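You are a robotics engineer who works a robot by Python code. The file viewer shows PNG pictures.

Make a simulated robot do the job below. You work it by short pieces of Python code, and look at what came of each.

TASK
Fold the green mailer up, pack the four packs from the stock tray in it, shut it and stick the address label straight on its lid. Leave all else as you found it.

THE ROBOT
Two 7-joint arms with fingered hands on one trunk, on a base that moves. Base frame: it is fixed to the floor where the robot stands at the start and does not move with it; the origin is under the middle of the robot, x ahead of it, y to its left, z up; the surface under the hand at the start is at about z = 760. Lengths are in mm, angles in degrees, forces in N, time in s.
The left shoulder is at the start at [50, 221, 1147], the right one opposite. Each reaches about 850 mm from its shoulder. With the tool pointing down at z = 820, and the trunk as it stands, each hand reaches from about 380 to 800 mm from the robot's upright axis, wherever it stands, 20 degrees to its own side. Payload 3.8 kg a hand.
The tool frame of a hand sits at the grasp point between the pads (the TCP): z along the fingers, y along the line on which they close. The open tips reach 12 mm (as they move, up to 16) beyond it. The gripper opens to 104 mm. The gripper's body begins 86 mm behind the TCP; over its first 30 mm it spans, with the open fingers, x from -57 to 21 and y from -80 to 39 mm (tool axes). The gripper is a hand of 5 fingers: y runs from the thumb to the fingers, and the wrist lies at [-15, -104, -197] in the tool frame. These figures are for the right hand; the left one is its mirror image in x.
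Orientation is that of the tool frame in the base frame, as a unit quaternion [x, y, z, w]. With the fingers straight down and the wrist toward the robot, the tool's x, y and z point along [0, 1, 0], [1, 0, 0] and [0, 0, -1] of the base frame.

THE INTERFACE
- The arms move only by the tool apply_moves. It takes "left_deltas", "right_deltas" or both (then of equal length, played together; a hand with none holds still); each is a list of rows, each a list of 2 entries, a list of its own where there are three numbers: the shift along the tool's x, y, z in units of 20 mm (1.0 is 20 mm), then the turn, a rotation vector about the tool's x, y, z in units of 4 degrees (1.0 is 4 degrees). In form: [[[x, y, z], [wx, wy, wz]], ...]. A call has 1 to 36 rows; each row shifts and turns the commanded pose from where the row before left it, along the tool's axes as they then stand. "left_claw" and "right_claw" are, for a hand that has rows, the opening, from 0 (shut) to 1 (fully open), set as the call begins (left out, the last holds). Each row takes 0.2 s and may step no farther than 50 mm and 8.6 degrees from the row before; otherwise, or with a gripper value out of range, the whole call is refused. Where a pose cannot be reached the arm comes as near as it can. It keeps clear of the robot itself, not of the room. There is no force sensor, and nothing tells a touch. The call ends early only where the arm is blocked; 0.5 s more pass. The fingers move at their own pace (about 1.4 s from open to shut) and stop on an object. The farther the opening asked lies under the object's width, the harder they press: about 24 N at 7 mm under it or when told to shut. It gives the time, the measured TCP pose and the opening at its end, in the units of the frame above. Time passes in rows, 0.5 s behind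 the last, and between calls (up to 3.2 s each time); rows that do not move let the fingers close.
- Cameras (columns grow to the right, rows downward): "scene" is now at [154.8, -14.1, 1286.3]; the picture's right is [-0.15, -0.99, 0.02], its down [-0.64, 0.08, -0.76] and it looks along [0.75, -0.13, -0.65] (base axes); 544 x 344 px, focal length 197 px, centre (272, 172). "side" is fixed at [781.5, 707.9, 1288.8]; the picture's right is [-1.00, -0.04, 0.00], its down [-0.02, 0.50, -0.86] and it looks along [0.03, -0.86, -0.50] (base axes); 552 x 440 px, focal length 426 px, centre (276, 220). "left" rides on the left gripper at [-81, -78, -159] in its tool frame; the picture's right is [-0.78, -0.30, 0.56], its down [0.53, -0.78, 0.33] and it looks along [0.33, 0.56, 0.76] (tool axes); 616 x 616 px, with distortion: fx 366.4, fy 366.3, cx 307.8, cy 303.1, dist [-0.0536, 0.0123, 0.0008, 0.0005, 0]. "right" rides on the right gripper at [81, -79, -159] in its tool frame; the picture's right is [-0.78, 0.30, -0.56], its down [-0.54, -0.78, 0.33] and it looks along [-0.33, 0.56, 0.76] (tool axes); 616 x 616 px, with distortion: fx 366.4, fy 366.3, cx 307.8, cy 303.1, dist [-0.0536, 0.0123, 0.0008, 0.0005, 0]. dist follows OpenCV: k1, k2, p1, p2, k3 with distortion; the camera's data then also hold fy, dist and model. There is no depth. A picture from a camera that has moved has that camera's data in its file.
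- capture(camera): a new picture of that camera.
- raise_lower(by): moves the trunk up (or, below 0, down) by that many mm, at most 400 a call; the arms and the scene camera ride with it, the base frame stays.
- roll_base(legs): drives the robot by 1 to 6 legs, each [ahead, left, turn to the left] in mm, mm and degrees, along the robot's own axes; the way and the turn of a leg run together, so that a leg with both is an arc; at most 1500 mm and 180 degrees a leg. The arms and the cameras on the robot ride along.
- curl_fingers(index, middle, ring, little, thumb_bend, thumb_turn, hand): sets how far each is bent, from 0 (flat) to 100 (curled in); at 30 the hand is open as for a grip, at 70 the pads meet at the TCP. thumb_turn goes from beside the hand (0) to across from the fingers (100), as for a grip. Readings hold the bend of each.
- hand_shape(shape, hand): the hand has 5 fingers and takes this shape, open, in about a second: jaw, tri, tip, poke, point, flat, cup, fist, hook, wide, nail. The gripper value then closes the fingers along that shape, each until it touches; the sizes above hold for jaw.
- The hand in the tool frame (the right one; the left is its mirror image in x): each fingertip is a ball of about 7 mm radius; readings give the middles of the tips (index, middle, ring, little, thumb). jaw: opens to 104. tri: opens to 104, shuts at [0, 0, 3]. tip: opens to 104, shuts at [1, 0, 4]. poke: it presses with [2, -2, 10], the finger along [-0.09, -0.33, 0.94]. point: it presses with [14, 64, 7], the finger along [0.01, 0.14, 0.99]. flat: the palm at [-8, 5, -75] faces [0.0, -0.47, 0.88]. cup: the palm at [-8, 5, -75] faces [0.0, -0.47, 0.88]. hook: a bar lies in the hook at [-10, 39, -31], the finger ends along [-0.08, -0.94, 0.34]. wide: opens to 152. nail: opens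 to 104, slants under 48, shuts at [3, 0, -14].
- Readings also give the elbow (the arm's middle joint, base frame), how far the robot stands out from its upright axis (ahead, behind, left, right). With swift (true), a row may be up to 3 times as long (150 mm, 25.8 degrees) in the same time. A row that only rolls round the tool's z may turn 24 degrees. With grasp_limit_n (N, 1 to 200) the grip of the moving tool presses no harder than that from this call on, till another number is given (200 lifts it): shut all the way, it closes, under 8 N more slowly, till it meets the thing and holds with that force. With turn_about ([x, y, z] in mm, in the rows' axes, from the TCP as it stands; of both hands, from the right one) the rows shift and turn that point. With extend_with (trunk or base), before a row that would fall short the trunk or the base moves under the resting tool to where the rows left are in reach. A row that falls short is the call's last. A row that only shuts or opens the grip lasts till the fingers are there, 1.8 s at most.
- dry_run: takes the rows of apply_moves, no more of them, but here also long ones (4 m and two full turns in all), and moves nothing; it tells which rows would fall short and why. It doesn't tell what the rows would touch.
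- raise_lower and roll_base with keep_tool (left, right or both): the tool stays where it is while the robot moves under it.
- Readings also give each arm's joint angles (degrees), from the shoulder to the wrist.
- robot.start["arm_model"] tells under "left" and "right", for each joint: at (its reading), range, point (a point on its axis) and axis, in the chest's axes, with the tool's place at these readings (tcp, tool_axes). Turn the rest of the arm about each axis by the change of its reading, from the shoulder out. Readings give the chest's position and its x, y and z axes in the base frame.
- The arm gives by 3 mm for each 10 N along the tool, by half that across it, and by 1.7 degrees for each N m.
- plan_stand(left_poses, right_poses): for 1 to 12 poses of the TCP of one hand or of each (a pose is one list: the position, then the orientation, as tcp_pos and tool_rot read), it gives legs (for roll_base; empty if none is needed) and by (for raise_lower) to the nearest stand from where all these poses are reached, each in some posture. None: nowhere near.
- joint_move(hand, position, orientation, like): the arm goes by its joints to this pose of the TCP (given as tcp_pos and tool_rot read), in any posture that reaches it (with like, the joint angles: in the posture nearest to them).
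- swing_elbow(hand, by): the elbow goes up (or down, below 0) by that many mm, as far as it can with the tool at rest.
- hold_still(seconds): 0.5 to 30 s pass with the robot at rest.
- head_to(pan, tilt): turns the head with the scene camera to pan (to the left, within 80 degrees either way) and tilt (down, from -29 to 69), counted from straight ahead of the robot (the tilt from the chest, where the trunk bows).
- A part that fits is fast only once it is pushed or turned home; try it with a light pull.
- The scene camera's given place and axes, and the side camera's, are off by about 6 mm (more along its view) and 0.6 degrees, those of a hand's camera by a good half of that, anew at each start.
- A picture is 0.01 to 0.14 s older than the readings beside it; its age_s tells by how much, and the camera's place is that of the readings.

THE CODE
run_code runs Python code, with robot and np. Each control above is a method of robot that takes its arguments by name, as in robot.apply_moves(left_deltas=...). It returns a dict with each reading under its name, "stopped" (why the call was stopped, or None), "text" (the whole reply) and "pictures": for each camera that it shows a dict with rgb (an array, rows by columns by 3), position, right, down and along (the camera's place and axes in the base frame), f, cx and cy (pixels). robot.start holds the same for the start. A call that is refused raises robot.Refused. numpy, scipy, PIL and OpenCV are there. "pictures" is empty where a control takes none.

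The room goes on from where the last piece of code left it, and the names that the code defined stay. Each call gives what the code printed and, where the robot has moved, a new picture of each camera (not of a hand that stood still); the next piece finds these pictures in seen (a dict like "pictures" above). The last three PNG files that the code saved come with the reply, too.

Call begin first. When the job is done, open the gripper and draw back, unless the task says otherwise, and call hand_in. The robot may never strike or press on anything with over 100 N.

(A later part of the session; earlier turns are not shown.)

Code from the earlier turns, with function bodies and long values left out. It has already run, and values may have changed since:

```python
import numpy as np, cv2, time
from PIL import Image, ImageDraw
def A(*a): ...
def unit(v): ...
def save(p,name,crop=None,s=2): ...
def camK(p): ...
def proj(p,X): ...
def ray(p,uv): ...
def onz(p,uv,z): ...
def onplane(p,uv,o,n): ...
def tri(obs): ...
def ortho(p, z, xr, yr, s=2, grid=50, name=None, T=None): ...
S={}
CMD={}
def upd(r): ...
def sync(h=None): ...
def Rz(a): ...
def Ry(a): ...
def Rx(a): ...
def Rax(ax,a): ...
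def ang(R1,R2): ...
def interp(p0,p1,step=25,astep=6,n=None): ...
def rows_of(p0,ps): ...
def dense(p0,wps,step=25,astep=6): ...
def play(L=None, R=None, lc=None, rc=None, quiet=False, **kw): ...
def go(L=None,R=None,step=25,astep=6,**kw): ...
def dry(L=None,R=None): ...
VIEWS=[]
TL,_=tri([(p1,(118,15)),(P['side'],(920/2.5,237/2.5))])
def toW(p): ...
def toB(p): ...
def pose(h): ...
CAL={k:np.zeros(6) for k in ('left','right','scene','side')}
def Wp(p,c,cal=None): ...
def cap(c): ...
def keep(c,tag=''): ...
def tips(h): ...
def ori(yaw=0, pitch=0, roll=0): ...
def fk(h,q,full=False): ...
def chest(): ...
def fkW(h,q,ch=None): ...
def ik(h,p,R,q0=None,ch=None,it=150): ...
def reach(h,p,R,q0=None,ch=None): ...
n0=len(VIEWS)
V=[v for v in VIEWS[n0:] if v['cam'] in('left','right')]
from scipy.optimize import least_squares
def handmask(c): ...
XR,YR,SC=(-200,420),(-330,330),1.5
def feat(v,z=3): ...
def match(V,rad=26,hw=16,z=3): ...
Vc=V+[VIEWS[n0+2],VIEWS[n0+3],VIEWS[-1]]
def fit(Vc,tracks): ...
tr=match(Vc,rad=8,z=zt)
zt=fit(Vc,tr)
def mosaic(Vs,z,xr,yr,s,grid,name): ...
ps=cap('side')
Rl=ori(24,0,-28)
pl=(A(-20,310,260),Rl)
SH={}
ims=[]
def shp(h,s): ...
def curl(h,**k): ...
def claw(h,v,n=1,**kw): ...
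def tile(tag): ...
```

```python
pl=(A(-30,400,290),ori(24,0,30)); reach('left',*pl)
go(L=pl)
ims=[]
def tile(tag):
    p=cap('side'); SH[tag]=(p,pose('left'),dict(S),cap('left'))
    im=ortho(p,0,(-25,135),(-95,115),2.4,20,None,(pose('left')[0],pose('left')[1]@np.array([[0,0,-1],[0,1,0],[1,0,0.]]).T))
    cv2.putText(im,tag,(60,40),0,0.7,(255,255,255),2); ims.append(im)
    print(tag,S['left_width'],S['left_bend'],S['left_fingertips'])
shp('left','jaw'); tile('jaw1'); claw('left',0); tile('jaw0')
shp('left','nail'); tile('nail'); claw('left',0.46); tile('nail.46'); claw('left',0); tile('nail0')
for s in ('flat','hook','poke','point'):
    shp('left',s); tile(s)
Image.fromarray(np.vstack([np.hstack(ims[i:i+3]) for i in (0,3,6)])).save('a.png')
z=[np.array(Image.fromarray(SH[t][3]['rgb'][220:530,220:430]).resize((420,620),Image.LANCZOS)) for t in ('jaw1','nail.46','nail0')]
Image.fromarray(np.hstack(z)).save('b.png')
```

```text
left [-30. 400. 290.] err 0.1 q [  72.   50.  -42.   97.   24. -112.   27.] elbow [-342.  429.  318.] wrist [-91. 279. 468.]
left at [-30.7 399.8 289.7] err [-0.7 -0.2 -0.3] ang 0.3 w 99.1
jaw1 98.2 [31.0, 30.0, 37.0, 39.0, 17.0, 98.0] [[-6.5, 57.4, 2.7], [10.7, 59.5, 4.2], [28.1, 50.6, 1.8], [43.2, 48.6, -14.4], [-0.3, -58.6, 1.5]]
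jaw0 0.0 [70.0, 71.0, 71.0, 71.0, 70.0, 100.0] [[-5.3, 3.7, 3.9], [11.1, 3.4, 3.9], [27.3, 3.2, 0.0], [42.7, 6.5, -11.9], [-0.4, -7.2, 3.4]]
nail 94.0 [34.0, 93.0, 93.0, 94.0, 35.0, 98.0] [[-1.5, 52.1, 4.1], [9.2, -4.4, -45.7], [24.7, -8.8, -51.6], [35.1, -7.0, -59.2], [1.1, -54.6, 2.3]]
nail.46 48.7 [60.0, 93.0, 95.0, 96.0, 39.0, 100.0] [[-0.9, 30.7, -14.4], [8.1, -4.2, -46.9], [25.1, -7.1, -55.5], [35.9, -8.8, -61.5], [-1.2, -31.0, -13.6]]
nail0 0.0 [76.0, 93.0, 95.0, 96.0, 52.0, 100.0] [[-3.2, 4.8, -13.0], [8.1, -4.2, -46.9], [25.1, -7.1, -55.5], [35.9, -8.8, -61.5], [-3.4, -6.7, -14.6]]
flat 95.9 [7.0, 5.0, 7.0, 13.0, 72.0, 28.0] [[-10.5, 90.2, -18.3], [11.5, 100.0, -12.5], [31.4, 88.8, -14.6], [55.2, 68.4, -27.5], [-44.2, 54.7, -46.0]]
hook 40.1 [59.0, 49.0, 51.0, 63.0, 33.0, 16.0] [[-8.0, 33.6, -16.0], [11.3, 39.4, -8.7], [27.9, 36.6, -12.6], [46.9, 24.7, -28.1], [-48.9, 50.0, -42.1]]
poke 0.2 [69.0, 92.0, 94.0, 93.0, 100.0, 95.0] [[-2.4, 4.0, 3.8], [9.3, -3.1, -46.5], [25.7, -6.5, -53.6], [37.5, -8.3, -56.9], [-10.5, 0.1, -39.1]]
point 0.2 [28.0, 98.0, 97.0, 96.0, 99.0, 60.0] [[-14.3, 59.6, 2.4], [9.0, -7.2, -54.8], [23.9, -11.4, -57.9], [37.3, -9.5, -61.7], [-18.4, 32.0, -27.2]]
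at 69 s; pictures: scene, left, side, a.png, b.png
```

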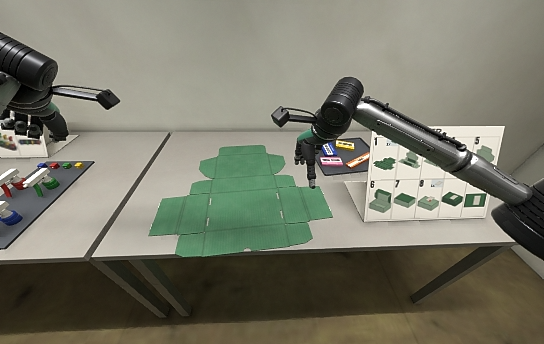

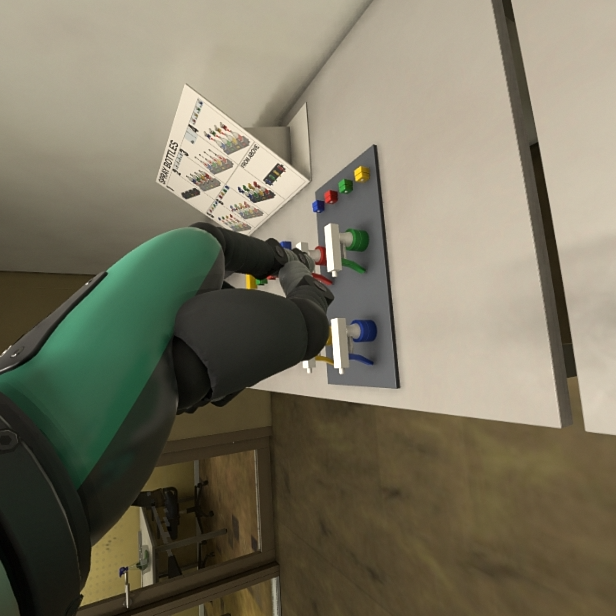

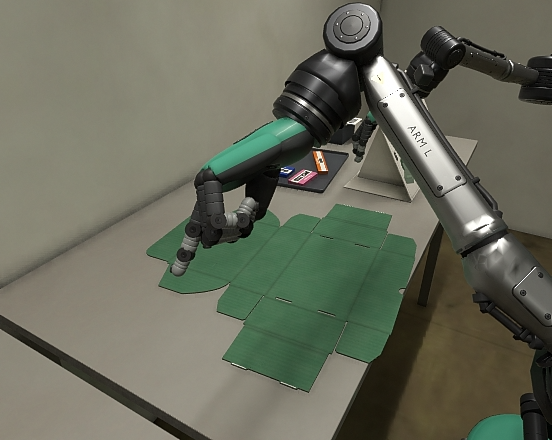

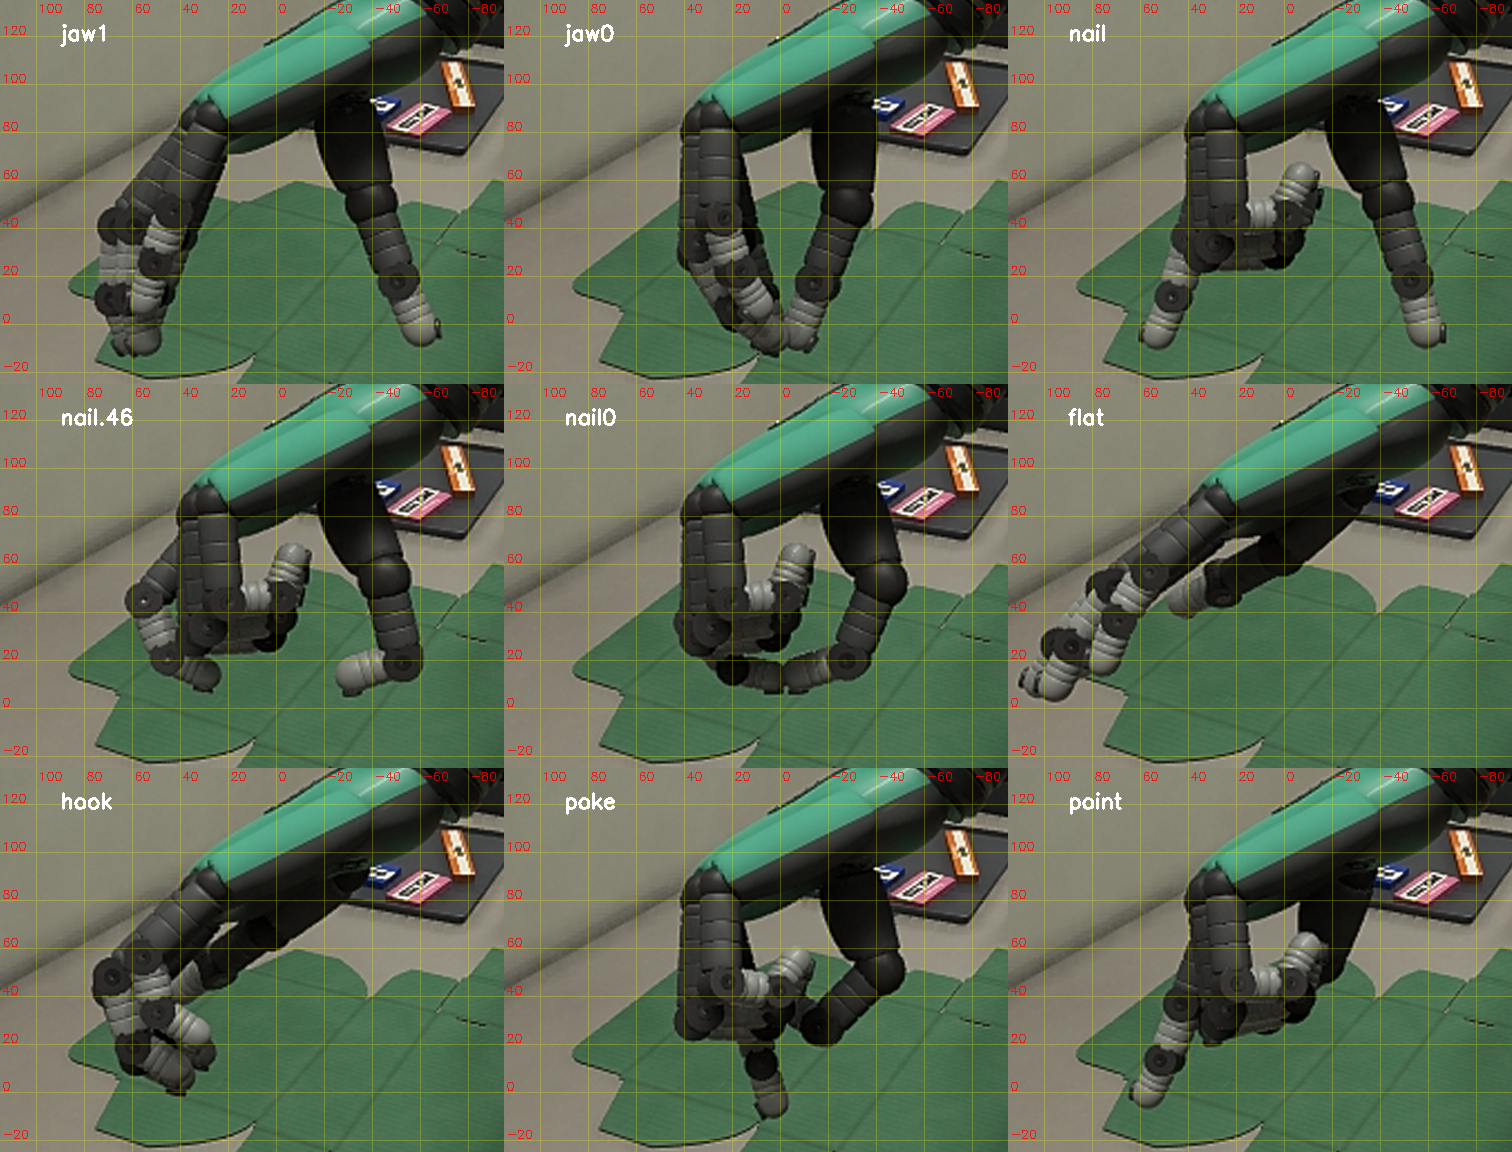

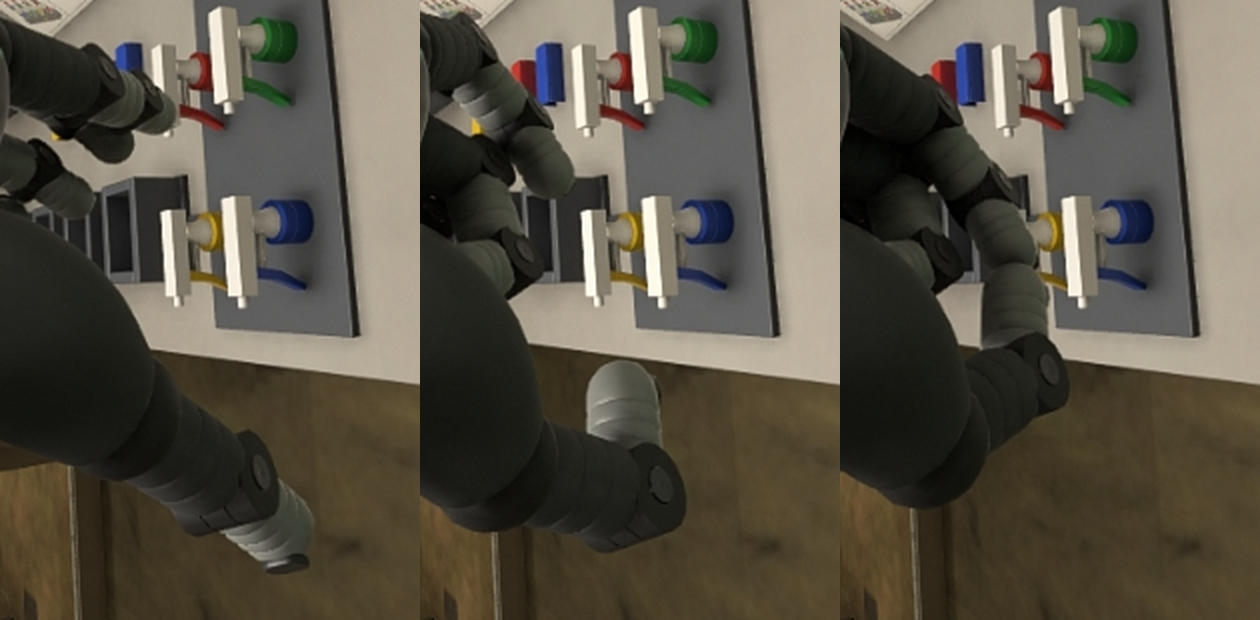

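```python
shp('left','jaw')
go(L=(A(-30,260,200),ori(-20,0,0)))
CT={}
for b in (0,15,30,45,60,70,85,100):
    curl('left',index=b,middle=b,ring=b,little=b,thumb_bend=0 if b>50 else b,thumb_turn=100); robot.hold_still(seconds=0.7); cap('left')
    CT[b]=(S['left_bend'],S['left_fingertips']); print(b,*CT[b])
shp('left','jaw')
print('board',toW([457,-308,760]),toW(TL),toW([258.4,-670.3,760]))
reach('left',(-35,121,40),ori(-90)); reach('right',(-35,-121,40),ori(90))
reach('left',(-35,260,20),ori(-90,10)); reach('right',(-35,-260,20),ori(90,10))
reach('left',(0,55,12),ori(-60)); reach('right',(-260,-70,-55),ori(20,20));
```

```text
left at [-29.5 260.  200. ] err [ 0.5 -0.   0. ] ang 0.2 w 96.8
0 [26.0, 9.0, 1.0, 22.0, 0.0, 97.0] [[-9.0, 64.4, 1.0], [10.9, 94.5, -10.7], [32.6, 96.7, -22.9], [48.2, 62.2, -21.9], [-2.1, -78.0, -6.5]]
15 [16.0, 15.0, 7.0, 15.0, 18.0, 100.0] [[-9.4, 79.0, -8.0], [10.4, 83.6, -3.0], [30.1, 87.0, -12.7], [48.2, 67.4, -25.6], [-1.5, -70.3, -3.0]]
30 [31.0, 30.0, 17.0, 33.0, 34.0, 97.0] [[-6.0, 58.4, 3.1], [10.3, 58.7, 3.9], [28.2, 75.1, -3.6], [42.5, 54.2, -18.4], [-1.0, -58.8, 2.1]]
45 [40.0, 45.0, 24.0, 45.0, 45.0, 99.0] [[-6.5, 45.4, 5.2], [10.6, 39.6, 4.6], [29.5, 67.4, 0.0], [43.2, 42.2, -12.0], [-0.4, -39.8, 2.8]]
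60 [60.0, 60.0, 59.0, 45.0, 1.0, 98.0] [[-5.9, 21.4, 3.5], [10.8, 20.0, 4.2], [28.2, 22.0, 0.8], [48.5, 39.8, -11.2], [-2.3, -76.7, -6.5]]
70 [70.0, 69.0, 70.0, 55.0, 0.0, 97.0] [[-6.3, 7.7, 3.3], [11.8, 7.0, 4.1], [26.8, 7.8, -0.1], [48.7, 23.7, -8.1], [-2.3, -77.7, -7.0]]
85 [77.0, 80.0, 80.0, 74.0, 0.0, 97.0] [[-5.3, -8.3, -5.6], [9.4, -11.6, -14.6], [24.9, -14.3, -18.6], [37.5, -1.3, -15.4], [-2.3, -77.7, -7.0]]
100 [87.0, 94.0, 95.0, 87.0, 0.0, 97.0] [[-4.3, -17.7, -31.6], [9.2, -15.1, -47.0], [24.7, -18.8, -53.6], [32.4, -20.7, -40.3], [-2.3, -77.7, -7.0]]
board [-105.5 -380.3    0. ] [  42.2 -388.   262.7] [-150.3 -791.     0. ]
left [-35. 121.  40.] err 0.1 q [ 50.  22. -30.  71.  71. -88. -68.] elbow [-334.  317.  198.] wrist [-20. 225. 237.]
right [ -35. -121.   40.] err 0.0 q [ 66.  34. -63.  70.  97. -71. -66.] elbow [-317. -366.  263.] wrist [ -20. -225.  237.]
left [-35. 260.  20.] err 0.0 q [ 49.  30. -18.  54.  81. -94. -91.] elbow [-347.  359.  210.] wrist [-20. 397. 196.]
right [ -35. -260.   20.] err 0.0 q [ 62.  42. -55.  53. 112. -80. -93.] elbow [-343. -399.  261.] wrist [ -20. -397.  196.]
left [ 0. 55. 12.] err 0.1 q [ 47.  16. -34.  73.  53. -69. -36.] elbow [-340.  284.  179.] wrist [-39. 153. 209.]
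right [-260.  -70.  -55.] err 0.2 q [ 31.  55. -89. 127. -36. -58.  88.] elbow [-468. -444.  210.] wrist [-411. -141.   95.]
at 88 s; pictures: scene, left, side
```

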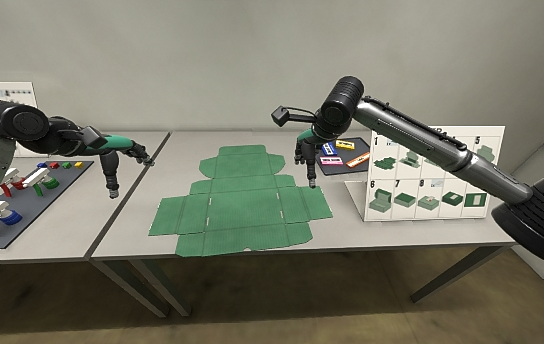

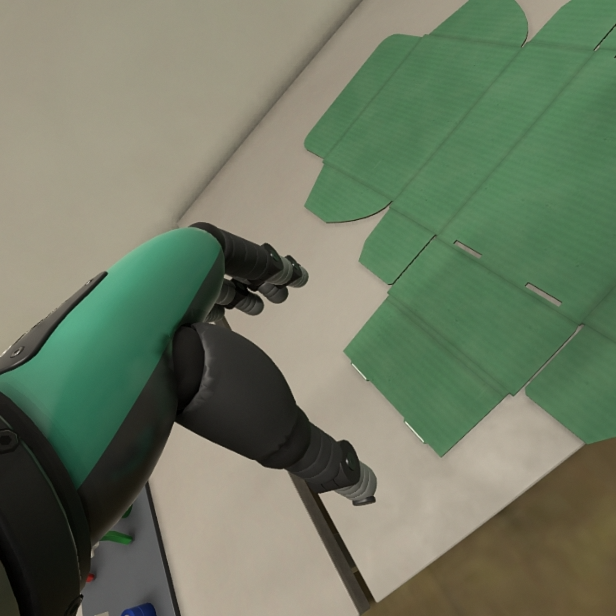

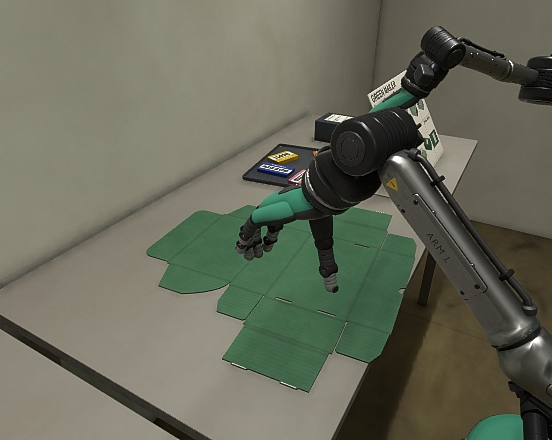

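```python
shp('right','jaw')
RL=ori(-15,0,0); RR=ori(15,0,0)
go(L=[(A(20,150,80),RL),(A(20,150,25),RL)],R=[(A(20,-150,80),RR),(A(20,-150,25),RR)])
def show(h): 
    t=tips(h); print(h,'cmd',CMD[h][0],'act',pose(h)[0],'tipz',t[:,2],'bend',S[h+'_bend'])
show('left');show('right')
for z in (16,13,11,9,7):
    go(L=(A(20,150,z),RL),R=(A(20,-150,z),RR),step=5,quiet=True); show('left');show('right')
```

```text
left at [ 17.5 148.   27.7] err [-2.5 -2.   2.7] ang 0.3 w 103.0
right at [  20.2 -148.6   26.2] err [0.2 1.4 1.2] ang 0.2 w 103.5
left cmd [ 20. 150.  25.] act [ 17.5 148.   27.7] tipz [24.6 23.7 28.1 47.2 26.3] bend [31.0, 30.0, 30.0, 30.0, 30.0, 97.0]
right cmd [  20. -150.   25.] act [  20.2 -148.6   26.2] tipz [22.9 21.7 27.2 44.9 23.7] bend [30.0, 30.0, 30.0, 30.0, 30.0, 97.0]
left cmd [ 20. 150.  16.] act [ 17.6 149.   16.5] tipz [13.4 12.5 16.9 36.  15.1] bend [31.0, 30.0, 30.0, 30.0, 30.0, 97.0]
right cmd [  20. -150.   16.] act [  18.1 -147.8   16. ] tipz [12.7 11.5 17.  34.7 13.5] bend [30.0, 30.0, 30.0, 30.0, 30.0, 97.0]
left cmd [ 20. 150.  13.] act [ 18.5 147.8  13.2] tipz [10.2  9.3 13.7 32.9 11.7] bend [31.0, 30.0, 30.0, 30.0, 30.0, 97.0]
right cmd [  20. -150.   13.] act [  19.  -149.6   14.5] tipz [11.4 10.2 15.8 33.5 11.8] bend [30.0, 30.0, 30.0, 30.0, 30.0, 97.0]
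left cmd [ 20. 150.  11.] act [ 19.2 148.7  13.6] tipz [10.9 10.  14.5 33.7 11.8] bend [31.0, 30.0, 30.0, 30.0, 30.0, 97.0]
right cmd [  20. -150.   11.] act [  19.  -149.6   14.1] tipz [11.3 10.1 15.6 33.2 11.1] bend [30.0, 30.0, 30.0, 30.0, 30.0, 97.0]
left cmd [ 20. 150.   9.] act [ 19.2 149.   13.2] tipz [10.7  9.8 14.3 33.5 11.2] bend [31.0, 30.0, 30.0, 30.0, 30.0, 97.0]
right cmd [  20. -150.    9.] act [  19.4 -148.4   13.4] tipz [10.9 11.  15.3 33.  10.1] bend [30.0, 30.0, 30.0, 30.0, 30.0, 97.0]
left cmd [ 20. 150.   7.] act [ 18.6 149.   12.9] tipz [10.6  9.8 14.3 33.4 10.6] bend [31.0, 30.0, 30.0, 30.0, 30.0, 97.0]
right cmd [  20. -150.    7.] act [  19.6 -148.1   13. ] tipz [10.9  9.5 15.4 33.   9.9] bend [30.0, 30.0, 30.0, 30.0, 30.0, 97.0]
at 94 s; pictures: scene, right, left, side
```

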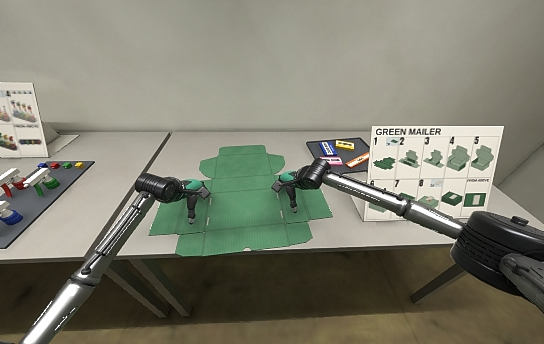

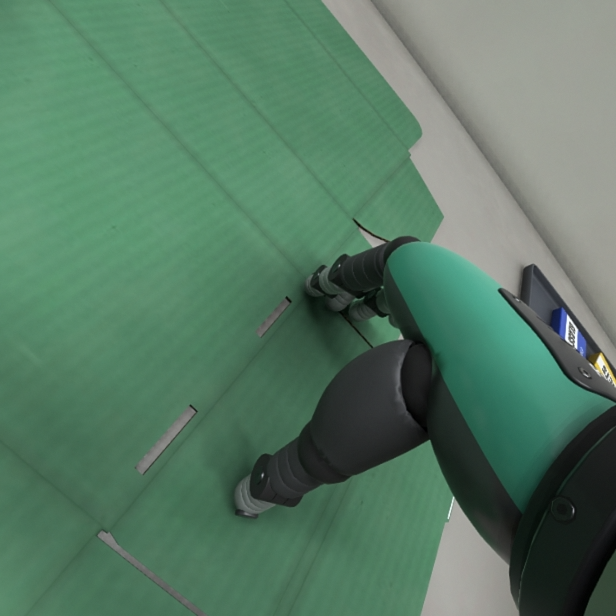

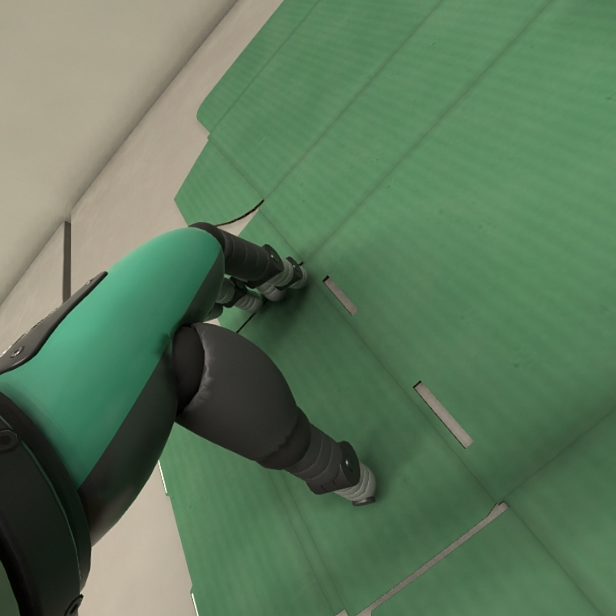

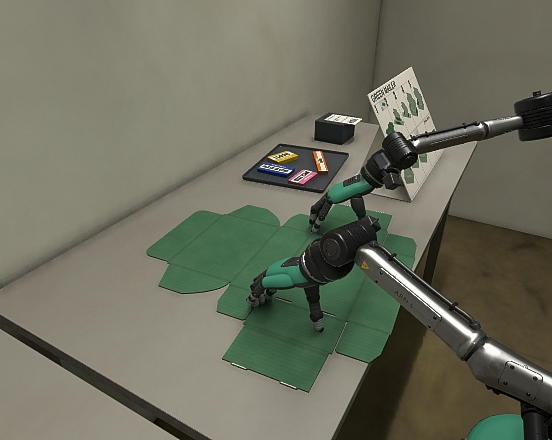

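```python
go(L=(A(20,150,11),RL),R=(A(20,-150,11),RR),step=5,quiet=True)
go(L=(A(-16,162,11),RL),R=(A(-16,-138,11),RR),step=5); show('left');show('right')
go(L=[(A(-16,162,30),RL),(A(-60,170,130),ori(-10,-10))],R=[(A(-16,-138,30),RR),(A(-60,-170,130),ori(10,-10))],step=15)
keep('left');keep('right')
mosaic(VIEWS[-2:],2.5,(-220,120),(-300,320),2,50,'a.png')
```

```text
left at [-15.5 160.5  14.3] err [ 0.5 -1.5  3.3] ang 0.6 w 103.0
right at [ -17.1 -137.5   13.6] err [-1.1  0.5  2.6] ang 0.7 w 103.4
left cmd [-16. 162.  11.] act [-15.5 160.5  14.3] tipz [11.6 11.  15.2 34.4 12.5] bend [31.0, 31.0, 30.0, 30.0, 30.0, 97.0]
right cmd [ -16. -138.   11.] act [ -17.1 -137.5   13.6] tipz [11.   9.7 15.3 33.  11.1] bend [30.0, 30.0, 30.0, 30.0, 30.0, 97.0]
left at [-61.5 169.7 130.2] err [-1.5 -0.3  0.2] ang 0.2 w 102.9
right at [ -60.3 -168.5  131.4] err [-0.3  1.5  1.4] ang 0.1 w 103.7
at 100 s; pictures: scene, right, left, side, a.png
```

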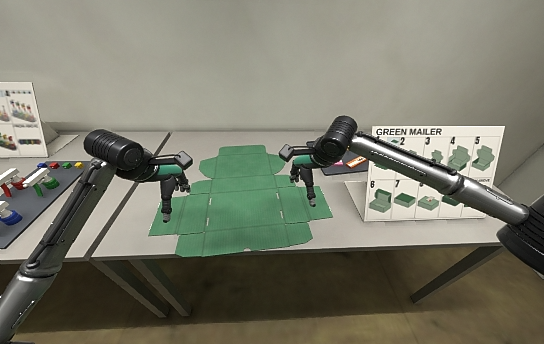

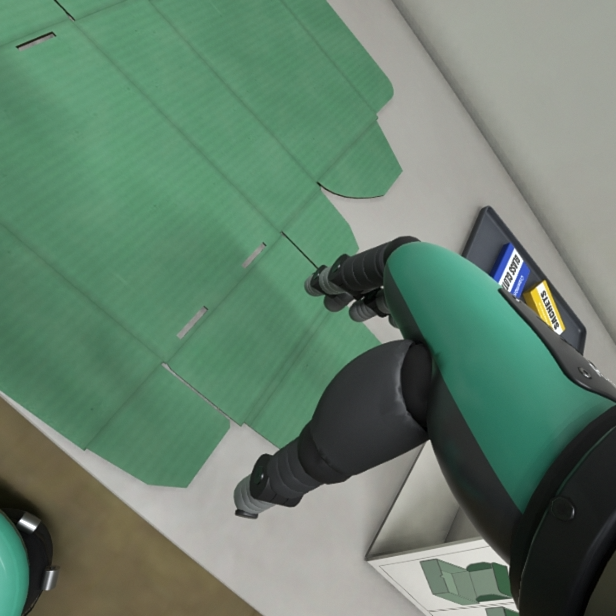

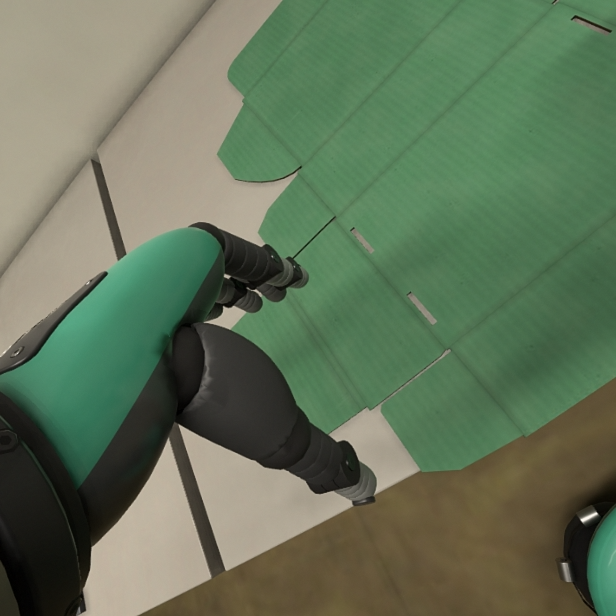

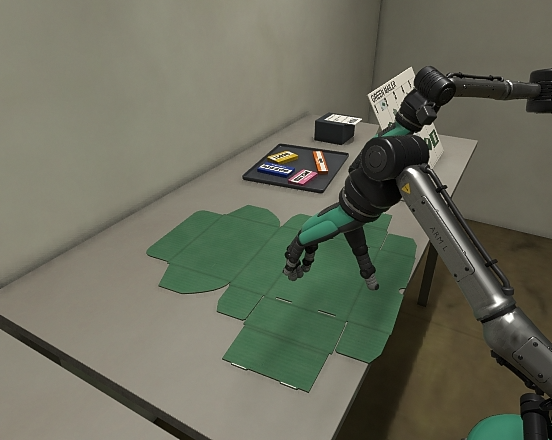

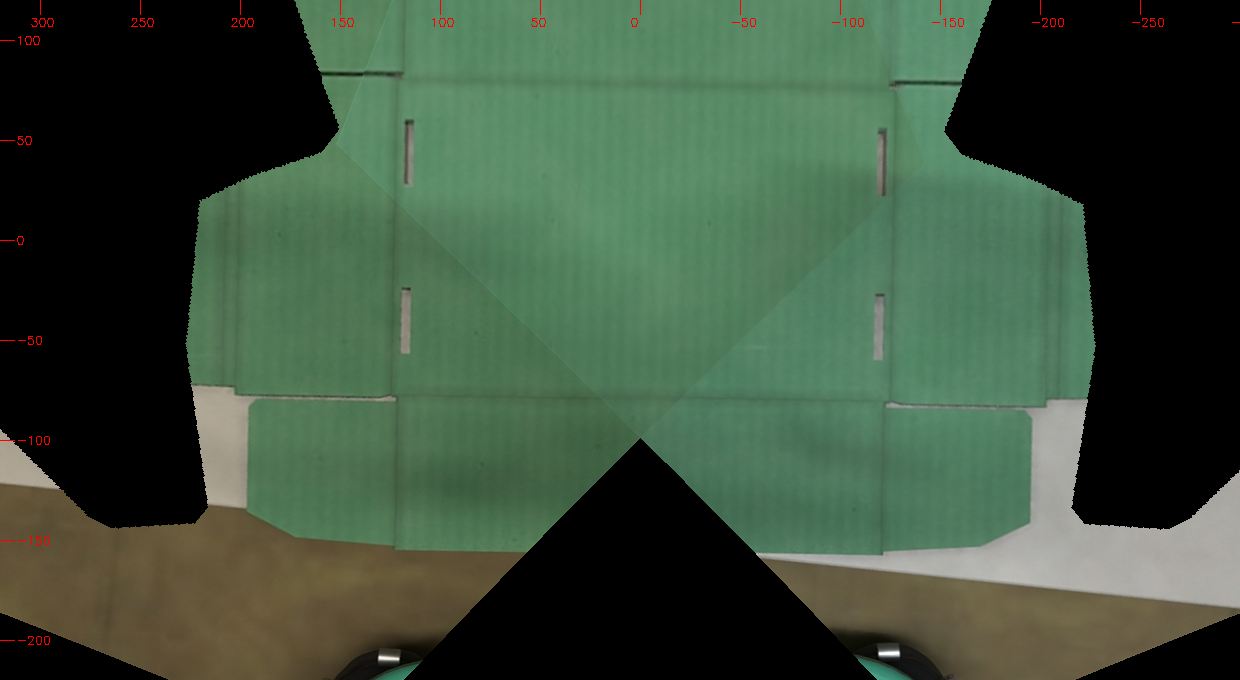

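```python
def at(tip,p,R): return (A(p)-R@A(tip),R)
def shape(h,s,wait=0.8):
    shp(h,s); upd(robot.hold_still(seconds=wait)); print(h,s,S[h+'_fingertips'])
shape('left','flat')
MT=A(S['left_fingertips'][1])
RF=ori(-15,25)
pre=at(MT,(-185,112,40),RF); low=at(MT,(-172,112,-16),RF)
reach('left',*pre); reach('left',*low)
RH=ori(65); reach('right',(15,10,14),RH)
dry(L=[(A(-200,200,120),ori(-15,10)),pre,low],R=[(A(0,-100,120),ori(40)),(A(15,10,60),RH),(A(15,10,14),RH)])
```

```text
left flat [[-11.3, 93.0, -20.6], [11.1, 105.8, -19.3], [32.3, 98.3, -23.3], [54.8, 71.6, -31.9], [-40.3, 56.5, -46.6]]
left [-272.6  124.   -22.2] err 0.2 q [-40.  29. -17. 135. -33. -25.  44.] elbow [-711.  354.  192.] wrist [-441.  185.  112.]
left [-259.6  124.   -78.2] err 0.1 q [-35.  22. -17. 123. -35. -17.  43.] elbow [-704.  324.  169.] wrist [-428.  185.   56.]
right [15. 10. 14.] err 0.0 q [ 69.  16. -70.  59.  80. -52. -33.] elbow [-284. -276.  256.] wrist [-16. -91. 211.]
left hand would fall short: row 1, 2, 3 (row 1: joint 4 at its end (1 is at the shoulder); short by 20.0 mm and 3.0 degrees; another posture of the arm reaches the last pose; with extend_with the robot looks for a place from which the rows are in reach)
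left fingertips at the last pose, as now bent (base frame): [[560.0, 163.0, 741.0], [584.0, 172.0, 744.0], [589.0, 195.0, 746.0], [581.0, 229.0, 742.0], [507.0, 166.0, 749.0]]
right fingertips at the last pose, as now bent (base frame): [[756.0, 51.0, 772.0], [767.0, 39.0, 771.0], [780.0, 27.0, 775.0], [788.0, 14.0, 794.0], [673.0, -33.0, 773.0]]
at 102 s; pictures: scene, left, side
```

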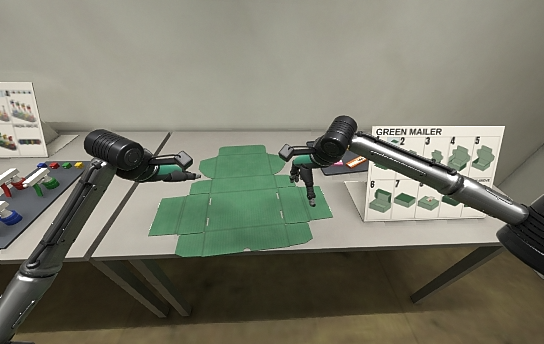

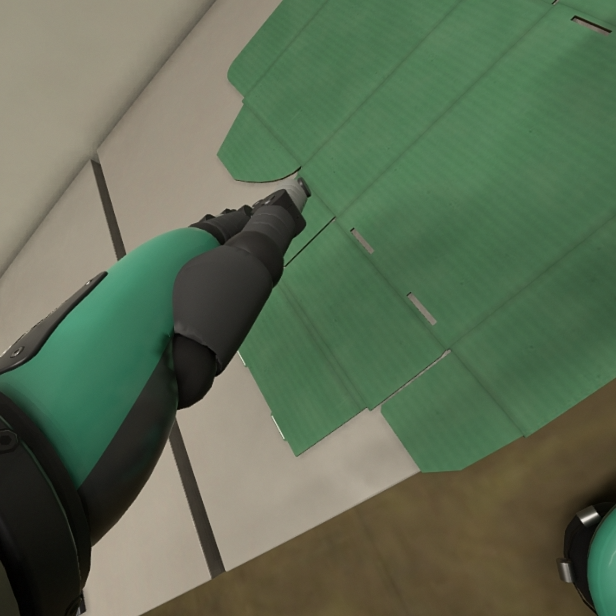

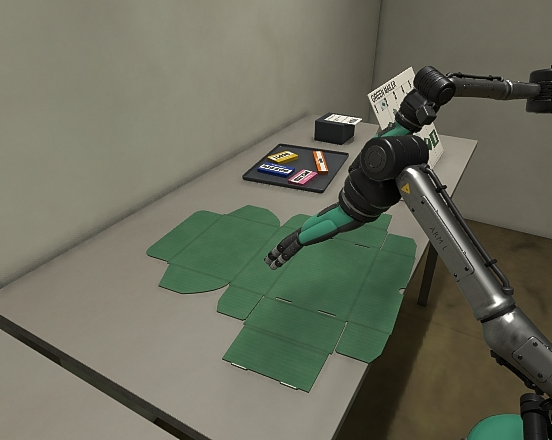

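```python
r=upd(robot.raise_lower(by=70)); sync(); print(chest(),pose('left')[0],pose('right')[0])
reach('left',*pre); reach('left',*low); reach('right',(15,10,14),RH); reach('right',(250,-170,14),ori(45)); reach('left',(250,170,14),ori(-45))
dry(L=[(A(-180,180,70),ori(-15,15)),pre,low],R=[(A(0,-100,120),ori(40)),(A(15,10,60),RH),(A(15,10,14),RH)])
```

```text
(array([-599.2,   -0.9,  465.5]), array([[ 1. ,  0. ,  0.1],
       [-0. ,  1. , -0. ],
       [-0.1,  0. ,  1. ]])) [-61.6 169.4 199. ] [ -61.3 -168.   199.2]
left [-272.6  124.   -22.2] err 0.0 q [-37.  19. -16. 118. -33. -14.  40.] elbow [-719.  310.  235.] wrist [-441.  184.  112.]
left [-259.6  124.   -78.2] err 0.0 q [-32.  12. -14. 104. -33.  -6.  37.] elbow [-702.  277.  214.] wrist [-428.  185.   56.]
right [15. 10. 14.] err 0.2 q [ 60.  -0. -53.  30.  74. -50. -56.] elbow [-310. -200.  313.] wrist [-16. -91. 211.]
right [ 250. -170.   14.] err 168.6 q [ 67.  -1. -50.   5.  83. -35. -65.] elbow [-293. -198.  346.] wrist [   0. -197.  195.]
left [250. 170.  14.] err 157.2 q [ 68.  -1. -37.   5.  68. -35. -64.] elbow [-286.  198.  355.] wrist [  9. 193. 209.]
every row is in reach
left fingertips at the last pose, as now bent (base frame): [[562.0, 162.0, 742.0], [586.0, 172.0, 745.0], [591.0, 194.0, 746.0], [585.0, 228.0, 749.0], [509.0, 166.0, 749.0]]
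right fingertips at the last pose, as now bent (base frame): [[756.0, 49.0, 772.0], [767.0, 36.0, 771.0], [780.0, 24.0, 775.0], [788.0, 12.0, 794.0], [673.0, -35.0, 773.0]]
at 103 s; pictures: scene, right, left, side
```

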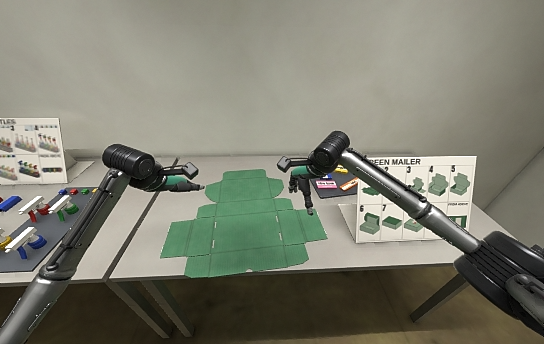

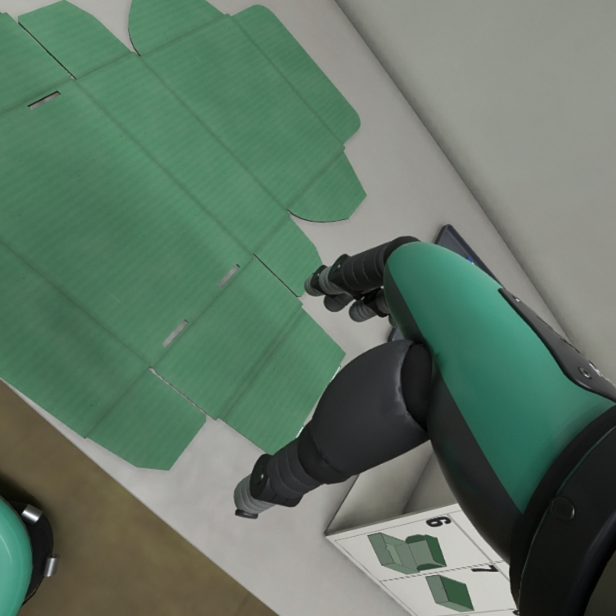

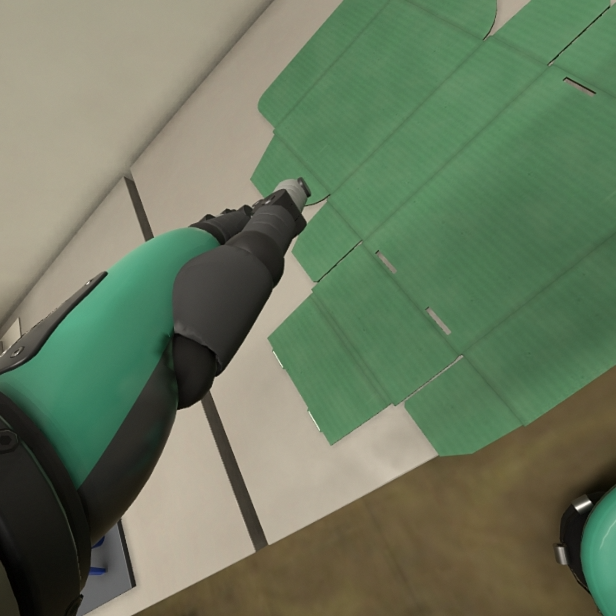

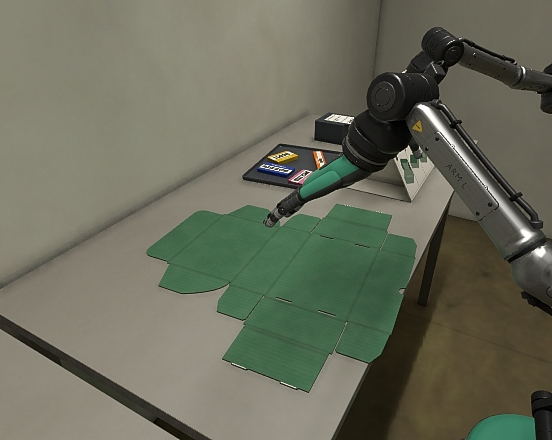

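```python
go(L=[(A(-180,180,70),ori(-15,15)),pre,low])
go(R=[(A(0,-100,120),ori(40)),(A(12,10,60),RH),(A(12,10,20),RH)])
go(R=(A(12,10,8.5),RH),step=4); show('right')
print(tips('left'))
def mark(p,pts,name,crop=None,s=2,lines=None):
    im=Image.fromarray(p['rgb']); crop=crop or (0,0,im.width,im.height); im=im.crop(crop)
    im=im.resize((int(im.width*s),int(im.height*s)),Image.LANCZOS); d=ImageDraw.Draw(im)
    f=lambda X:(proj(p,A(X))+0.5-crop[:2])*s
    for X in pts:
        u=f(X); d.ellipse([u[0]-2,u[1]-2,u[0]+2,u[1]+2],outline=(255,0,0))
    for Ln in (lines or []):
        for a,b in zip(Ln[:-1],Ln[1:]):
            U=f(np.linspace(A(a),A(b),12))
            for k in range(11):
                if (U[k:k+2]>-5000).all(): d.line([tuple(U[k]),tuple(U[k+1])],fill=(255,0,255))
    if name: im.save(name)
    return im
mark(cap('side'),list(tips('left'))+list(tips('right')),'a.png',(280,160,552,400),3);
```

```text
left at [-259.   122.7  -76.3] err [ 0.6 -1.3  1.9] ang 0.3 w 0.0
right at [13.   8.  21.3] err [ 1.  -2.   1.3] ang 0.4 w 103.7
right at [11.5  7.7 14.1] err [-0.5 -2.3  5.6] ang 0.6 w 102.8
right cmd [12.  10.   8.5] act [11.5  7.7 14.1] tipz [11.3 11.1 15.7 33.4 11.8] bend [30.0, 31.0, 30.0, 30.0, 30.0, 97.0]
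[[-189.2   90.9  -17.4]
 [-171.6  109.1  -13.5]
 [-174.2  131.8  -13. ]
 [-193.2  160.4  -11.3]
 [-239.3   74.2  -10. ]]
at 112 s; pictures: scene, right, left, side, a.png
```

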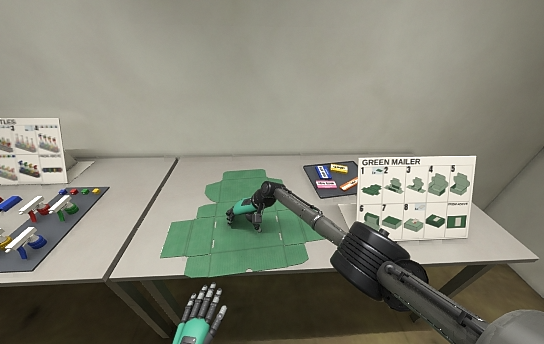

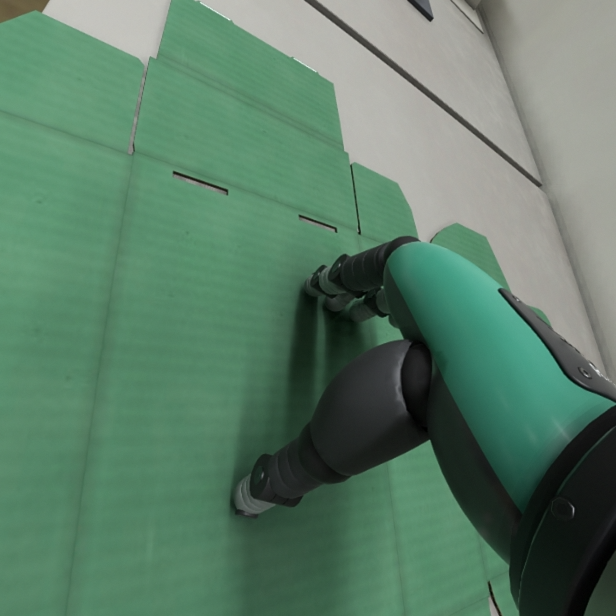

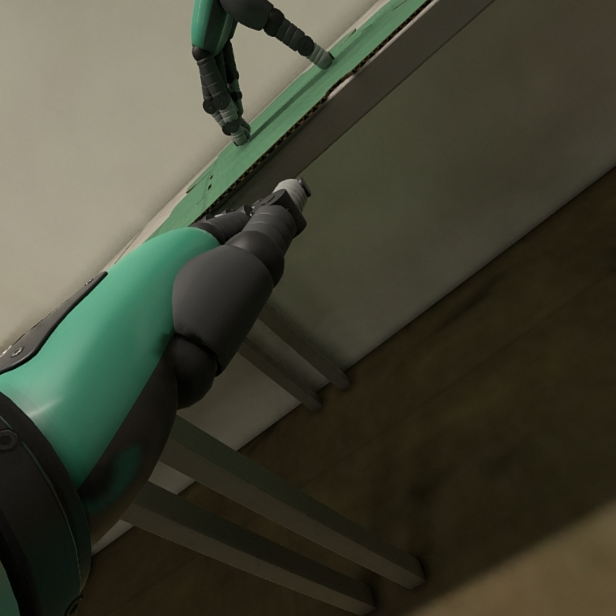

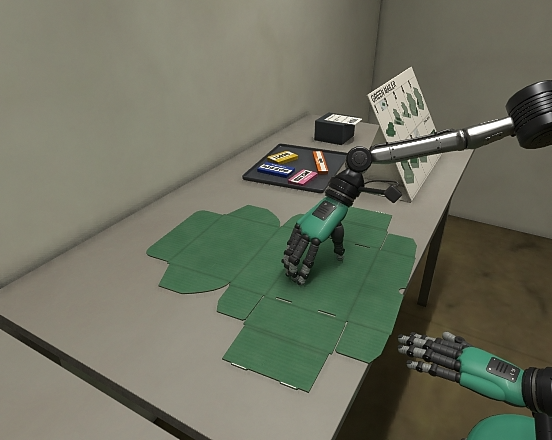

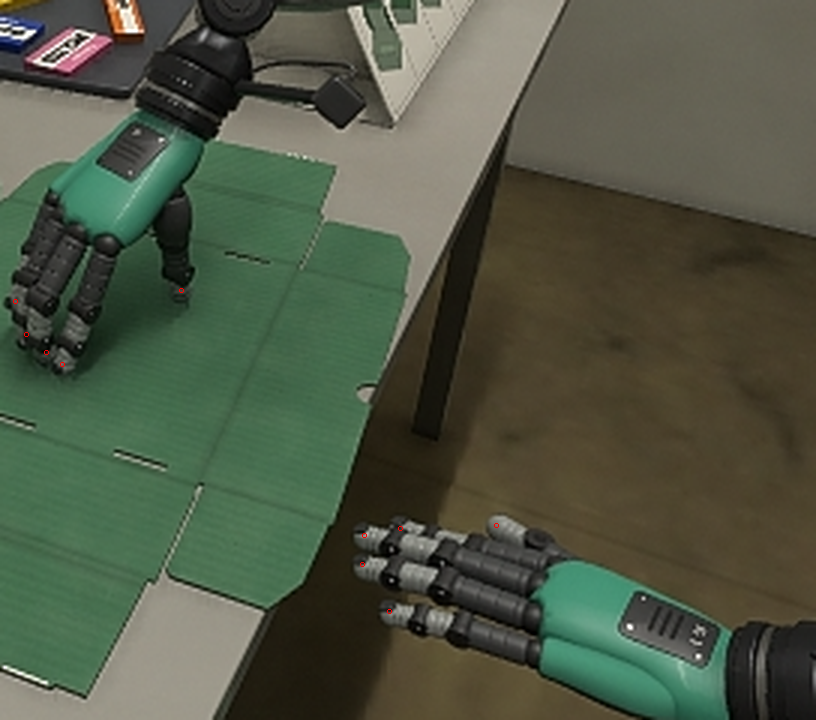

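```python
def arcF(th,d=64,y=102,n=8.5,hx=-78.3):
    t=np.radians(th); return A(hx-d*np.cos(t)-n*np.sin(t), y, 1.3+d*np.sin(t)-n*np.cos(t))
go(L=[at(MT,(-165,102,-16),RF),at(MT,(-153,102,-14),RF)],step=5); print(tips('left')[1:3])
go(L=[at(MT,(-153,102,2),RF),at(MT,(-150,102,8),RF),at(MT,arcF(18,68),RF),at(MT,arcF(35),RF)],step=4); print(tips('left')[1:3]); show('right')
```

```text
left at [-240.1  114.6  -74.8] err [0.5 0.6 1.4] ang 0.4 w 0.0
[[-152.9  102.3  -12.1]
 [-155.6  125.   -11.6]]
left at [-222.3  113.7  -31.4] err [ 0.9 -0.3 -0.2] ang 0.1 w 0.0
[[-136.2  101.6   28.3]
 [-137.9  124.6   30.8]]
right cmd [12.  10.   8.5] act [14.3  7.8 16.7] tipz [13.7 12.7 18.3 36.  14.8] bend [30.0, 30.0, 30.0, 30.0, 34.0, 97.0]
at 116 s; pictures: scene, right, left, side
```

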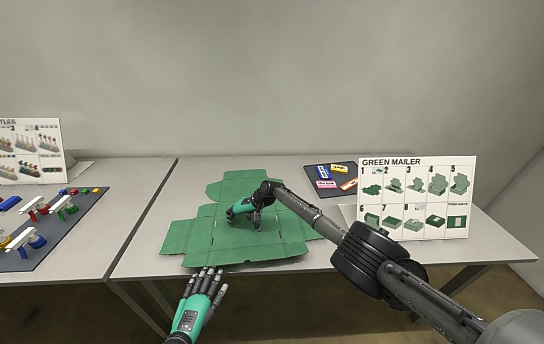

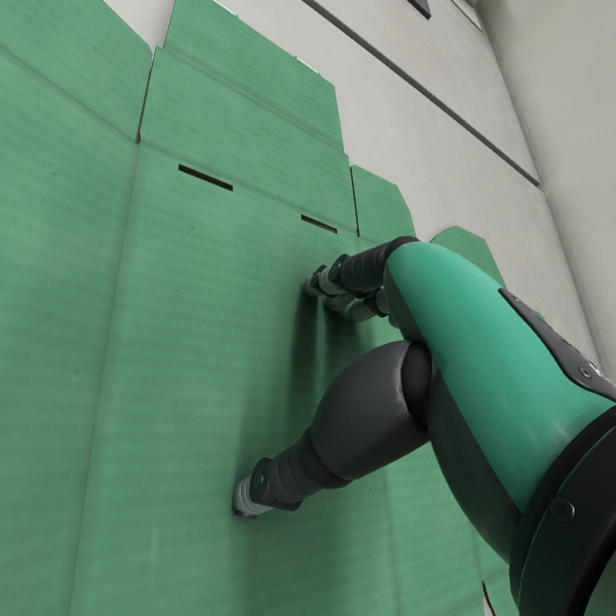

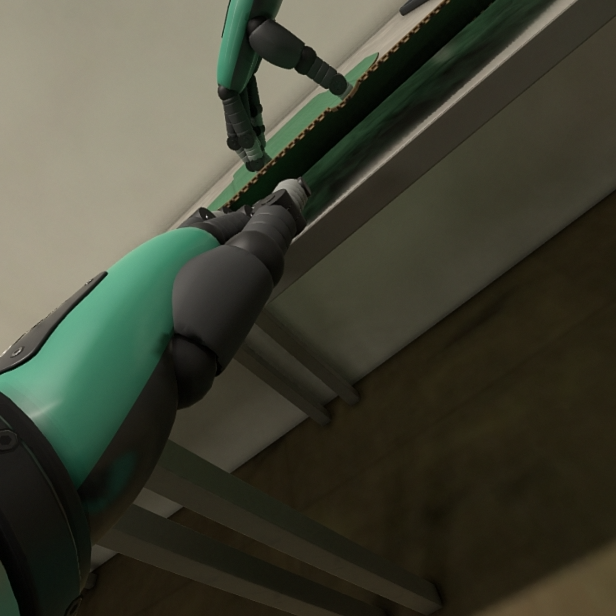

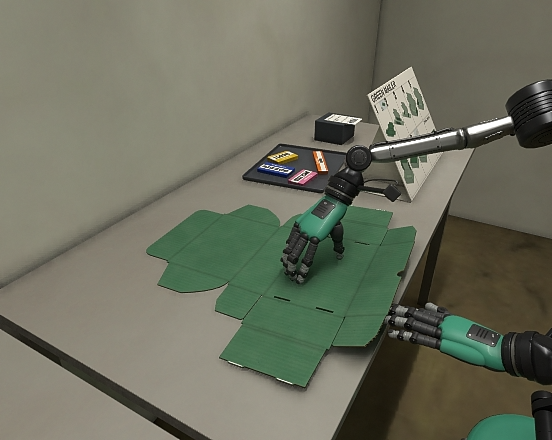

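```python
lib5 = r'''
BX=dict(x=0.6,y=-2,z=1.3,yaw=-0.9,pitch=0,roll=0,F=0,B=0,eFL=0,eFR=0,eBL=0,eBR=0,SL=0,SR=0,rL=0,rR=0,iL=0,iR=0,lid=0,dL=0,dR=0,T=0)
def H(R=None,t=(0,0,0)):
    M=np.eye(4); M[:3,3]=t
    if R is not None: M[:3,:3]=R
    return M
def frames(b):
    T={}; T['base']=B0=H(Rz(b['yaw'])@Ry(b['pitch'])@Rx(b['roll']),(b['x'],b['y'],b['z']))
    T['F']=B0@H(Ry(b['F']),(-79.5,0,0)); T['B']=B0@H(Ry(-b['B']),(79.5,0,0))
    T['lid']=T['B']@H(Ry(-b['lid']),(78,0,0)); T['T']=T['lid']@H(Ry(-b['T']),(155,0,0))
    for s,k in ((1,'L'),(-1,'R')):
        T['eF'+k]=T['F']@H(Rx(s*b['eF'+k]),(0,s*121.8,0)); T['eB'+k]=T['B']@H(Rx(s*b['eB'+k]),(0,s*121.8,0))
        T['S'+k]=B0@H(Rx(s*b['S'+k]),(0,s*124.2,0)); T['r'+k]=T['S'+k]@H(Rx(s*b['r'+k]),(0,s*79.3,0)); T['i'+k]=T['r'+k]@H(Rx(s*b['i'+k]),(0,s*6,0))
        T['d'+k]=T['lid']@H(Rx(s*b['d'+k]),(0,s*114.5,0))
    return T
POLY={'base':[(-79.5,124.2),(79.5,124.2),(79.5,-124.2),(-79.5,-124.2)],
 'F':[(0,121.8),(-77,121.8),(-77,10),(-70,7),(-67,0),(-70,-7),(-77,-10),(-77,-121.8),(0,-121.8)],
 'B':[(0,121.8),(78,121.8),(78,-121.8),(0,-121.8)],
 'lid':[(0,114.5),(155,114.5),(155,-114.5),(0,-114.5)],
 'T':[(0,109.5),(50,109.5),(65,103.5),(72,88),(72,-88),(65,-103.5),(50,-109.5),(0,-109.5)]}
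for s,k in ((1,'L'),(-1,'R')):
    m=lambda L,sx=1:[(sx*a,s*c) for a,c in L]
    ear=[(2.5,0),(2.5,71),(6,74.5),(59,74.5),(72,50),(75,0)]
    POLY['eF'+k]=m(ear,-1); POLY['eB'+k]=m(ear)
    POLY['S'+k]=m([(-80.5,0),(-80.5,79.3),(80.5,79.3),(80.5,0)]); POLY['r'+k]=m([(-76.3,0),(-76.3,6),(76.3,6),(76.3,0)])
    POLY['i'+k]=m([(-76.2,0),(-73.5,76.5),(73.5,76.5),(76.2,0)])
    POLY['d'+k]=m([(2,0),(8,18),(22,36),(43,53),(68,68),(123,68),(148,0)])
def bp(b,k,p):
    return (frames(b)[k]@np.r_[A(p),[0]*(3-len(p)),1])[:3]
def outlines(b,keys=None):
    T=frames(b); out=[]
    for k,Pl in POLY.items():
        if keys and k not in keys: continue
        Q=np.array([[a,c,0,1] for a,c in Pl+Pl[:1]]); out.append((Q@T[k].T)[:,:3])
    if not keys or 'base' in keys:
        for sx in (1,-1):
            for sy in (1,-1):
                Q=np.array([[sx*a,sy*c,1.2,1] for a,c in [(25.5,115.7),(58,115.7),(58,120.8),(25.5,120.8),(25.5,115.7)]]); out.append((Q@T['base'].T)[:,:3])
    return out
def over(p,name=None,crop=None,s=2,b=None,keys=None,pts=()):
    return mark(p,pts,name,crop,s,outlines(b or BX,keys))
def fitb(obs,free,b=None):
    # obs: (picture, panel, local point, pixel)
    b=b if b is not None else BX
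    def res(x):
        c=dict(b); c.update(zip(free,x)); T=frames(c)
        return np.r_[np.concatenate([proj(p,(T[k]@np.r_[A(l),[0]*(3-len(l)),1])[:3])-A(uv) for p,k,l,uv in obs]),0.003*(x-x0)]
    x0=A([b[k] for k in free]); s=least_squares(res,x0); b.update(zip(free,map(float,s.x)))
    print({k:round(b[k],1) for k in free},'res',np.round(s.fun[:2*len(obs)],1))
def hcat(ims,name):
    h=max(i.height for i in ims); o=Image.new('RGB',(sum(i.width for i in ims),h)); x=0
    for i in ims: o.paste(i,(x,0)); x+=i.width
    o.save(name)
'''
open('lib5.py','w').write(lib5); exec(lib5)
go(L=[at(MT,arcF(t),RF) for t in (45,60,75,90)],step=5); print(tips('left')[1:3]); show('right')
BX['F']=90
over(cap('side'),'a.png',(130,170,480,410),3.5);
```

```text
left at [-173.7  114.     4.9] err [0.7 0.  1.8] ang 0.4 w 0.0
[[-87.9 100.6  72.4]
 [-89.5 125.7  67.9]]
right cmd [12.  10.   8.5] act [14.3  8.  15.8] tipz [13.1 12.5 17.6 35.4 14.9] bend [30.0, 30.0, 30.0, 30.0, 38.0, 97.0]
at 121 s; pictures: scene, right, left, side, a.png
```

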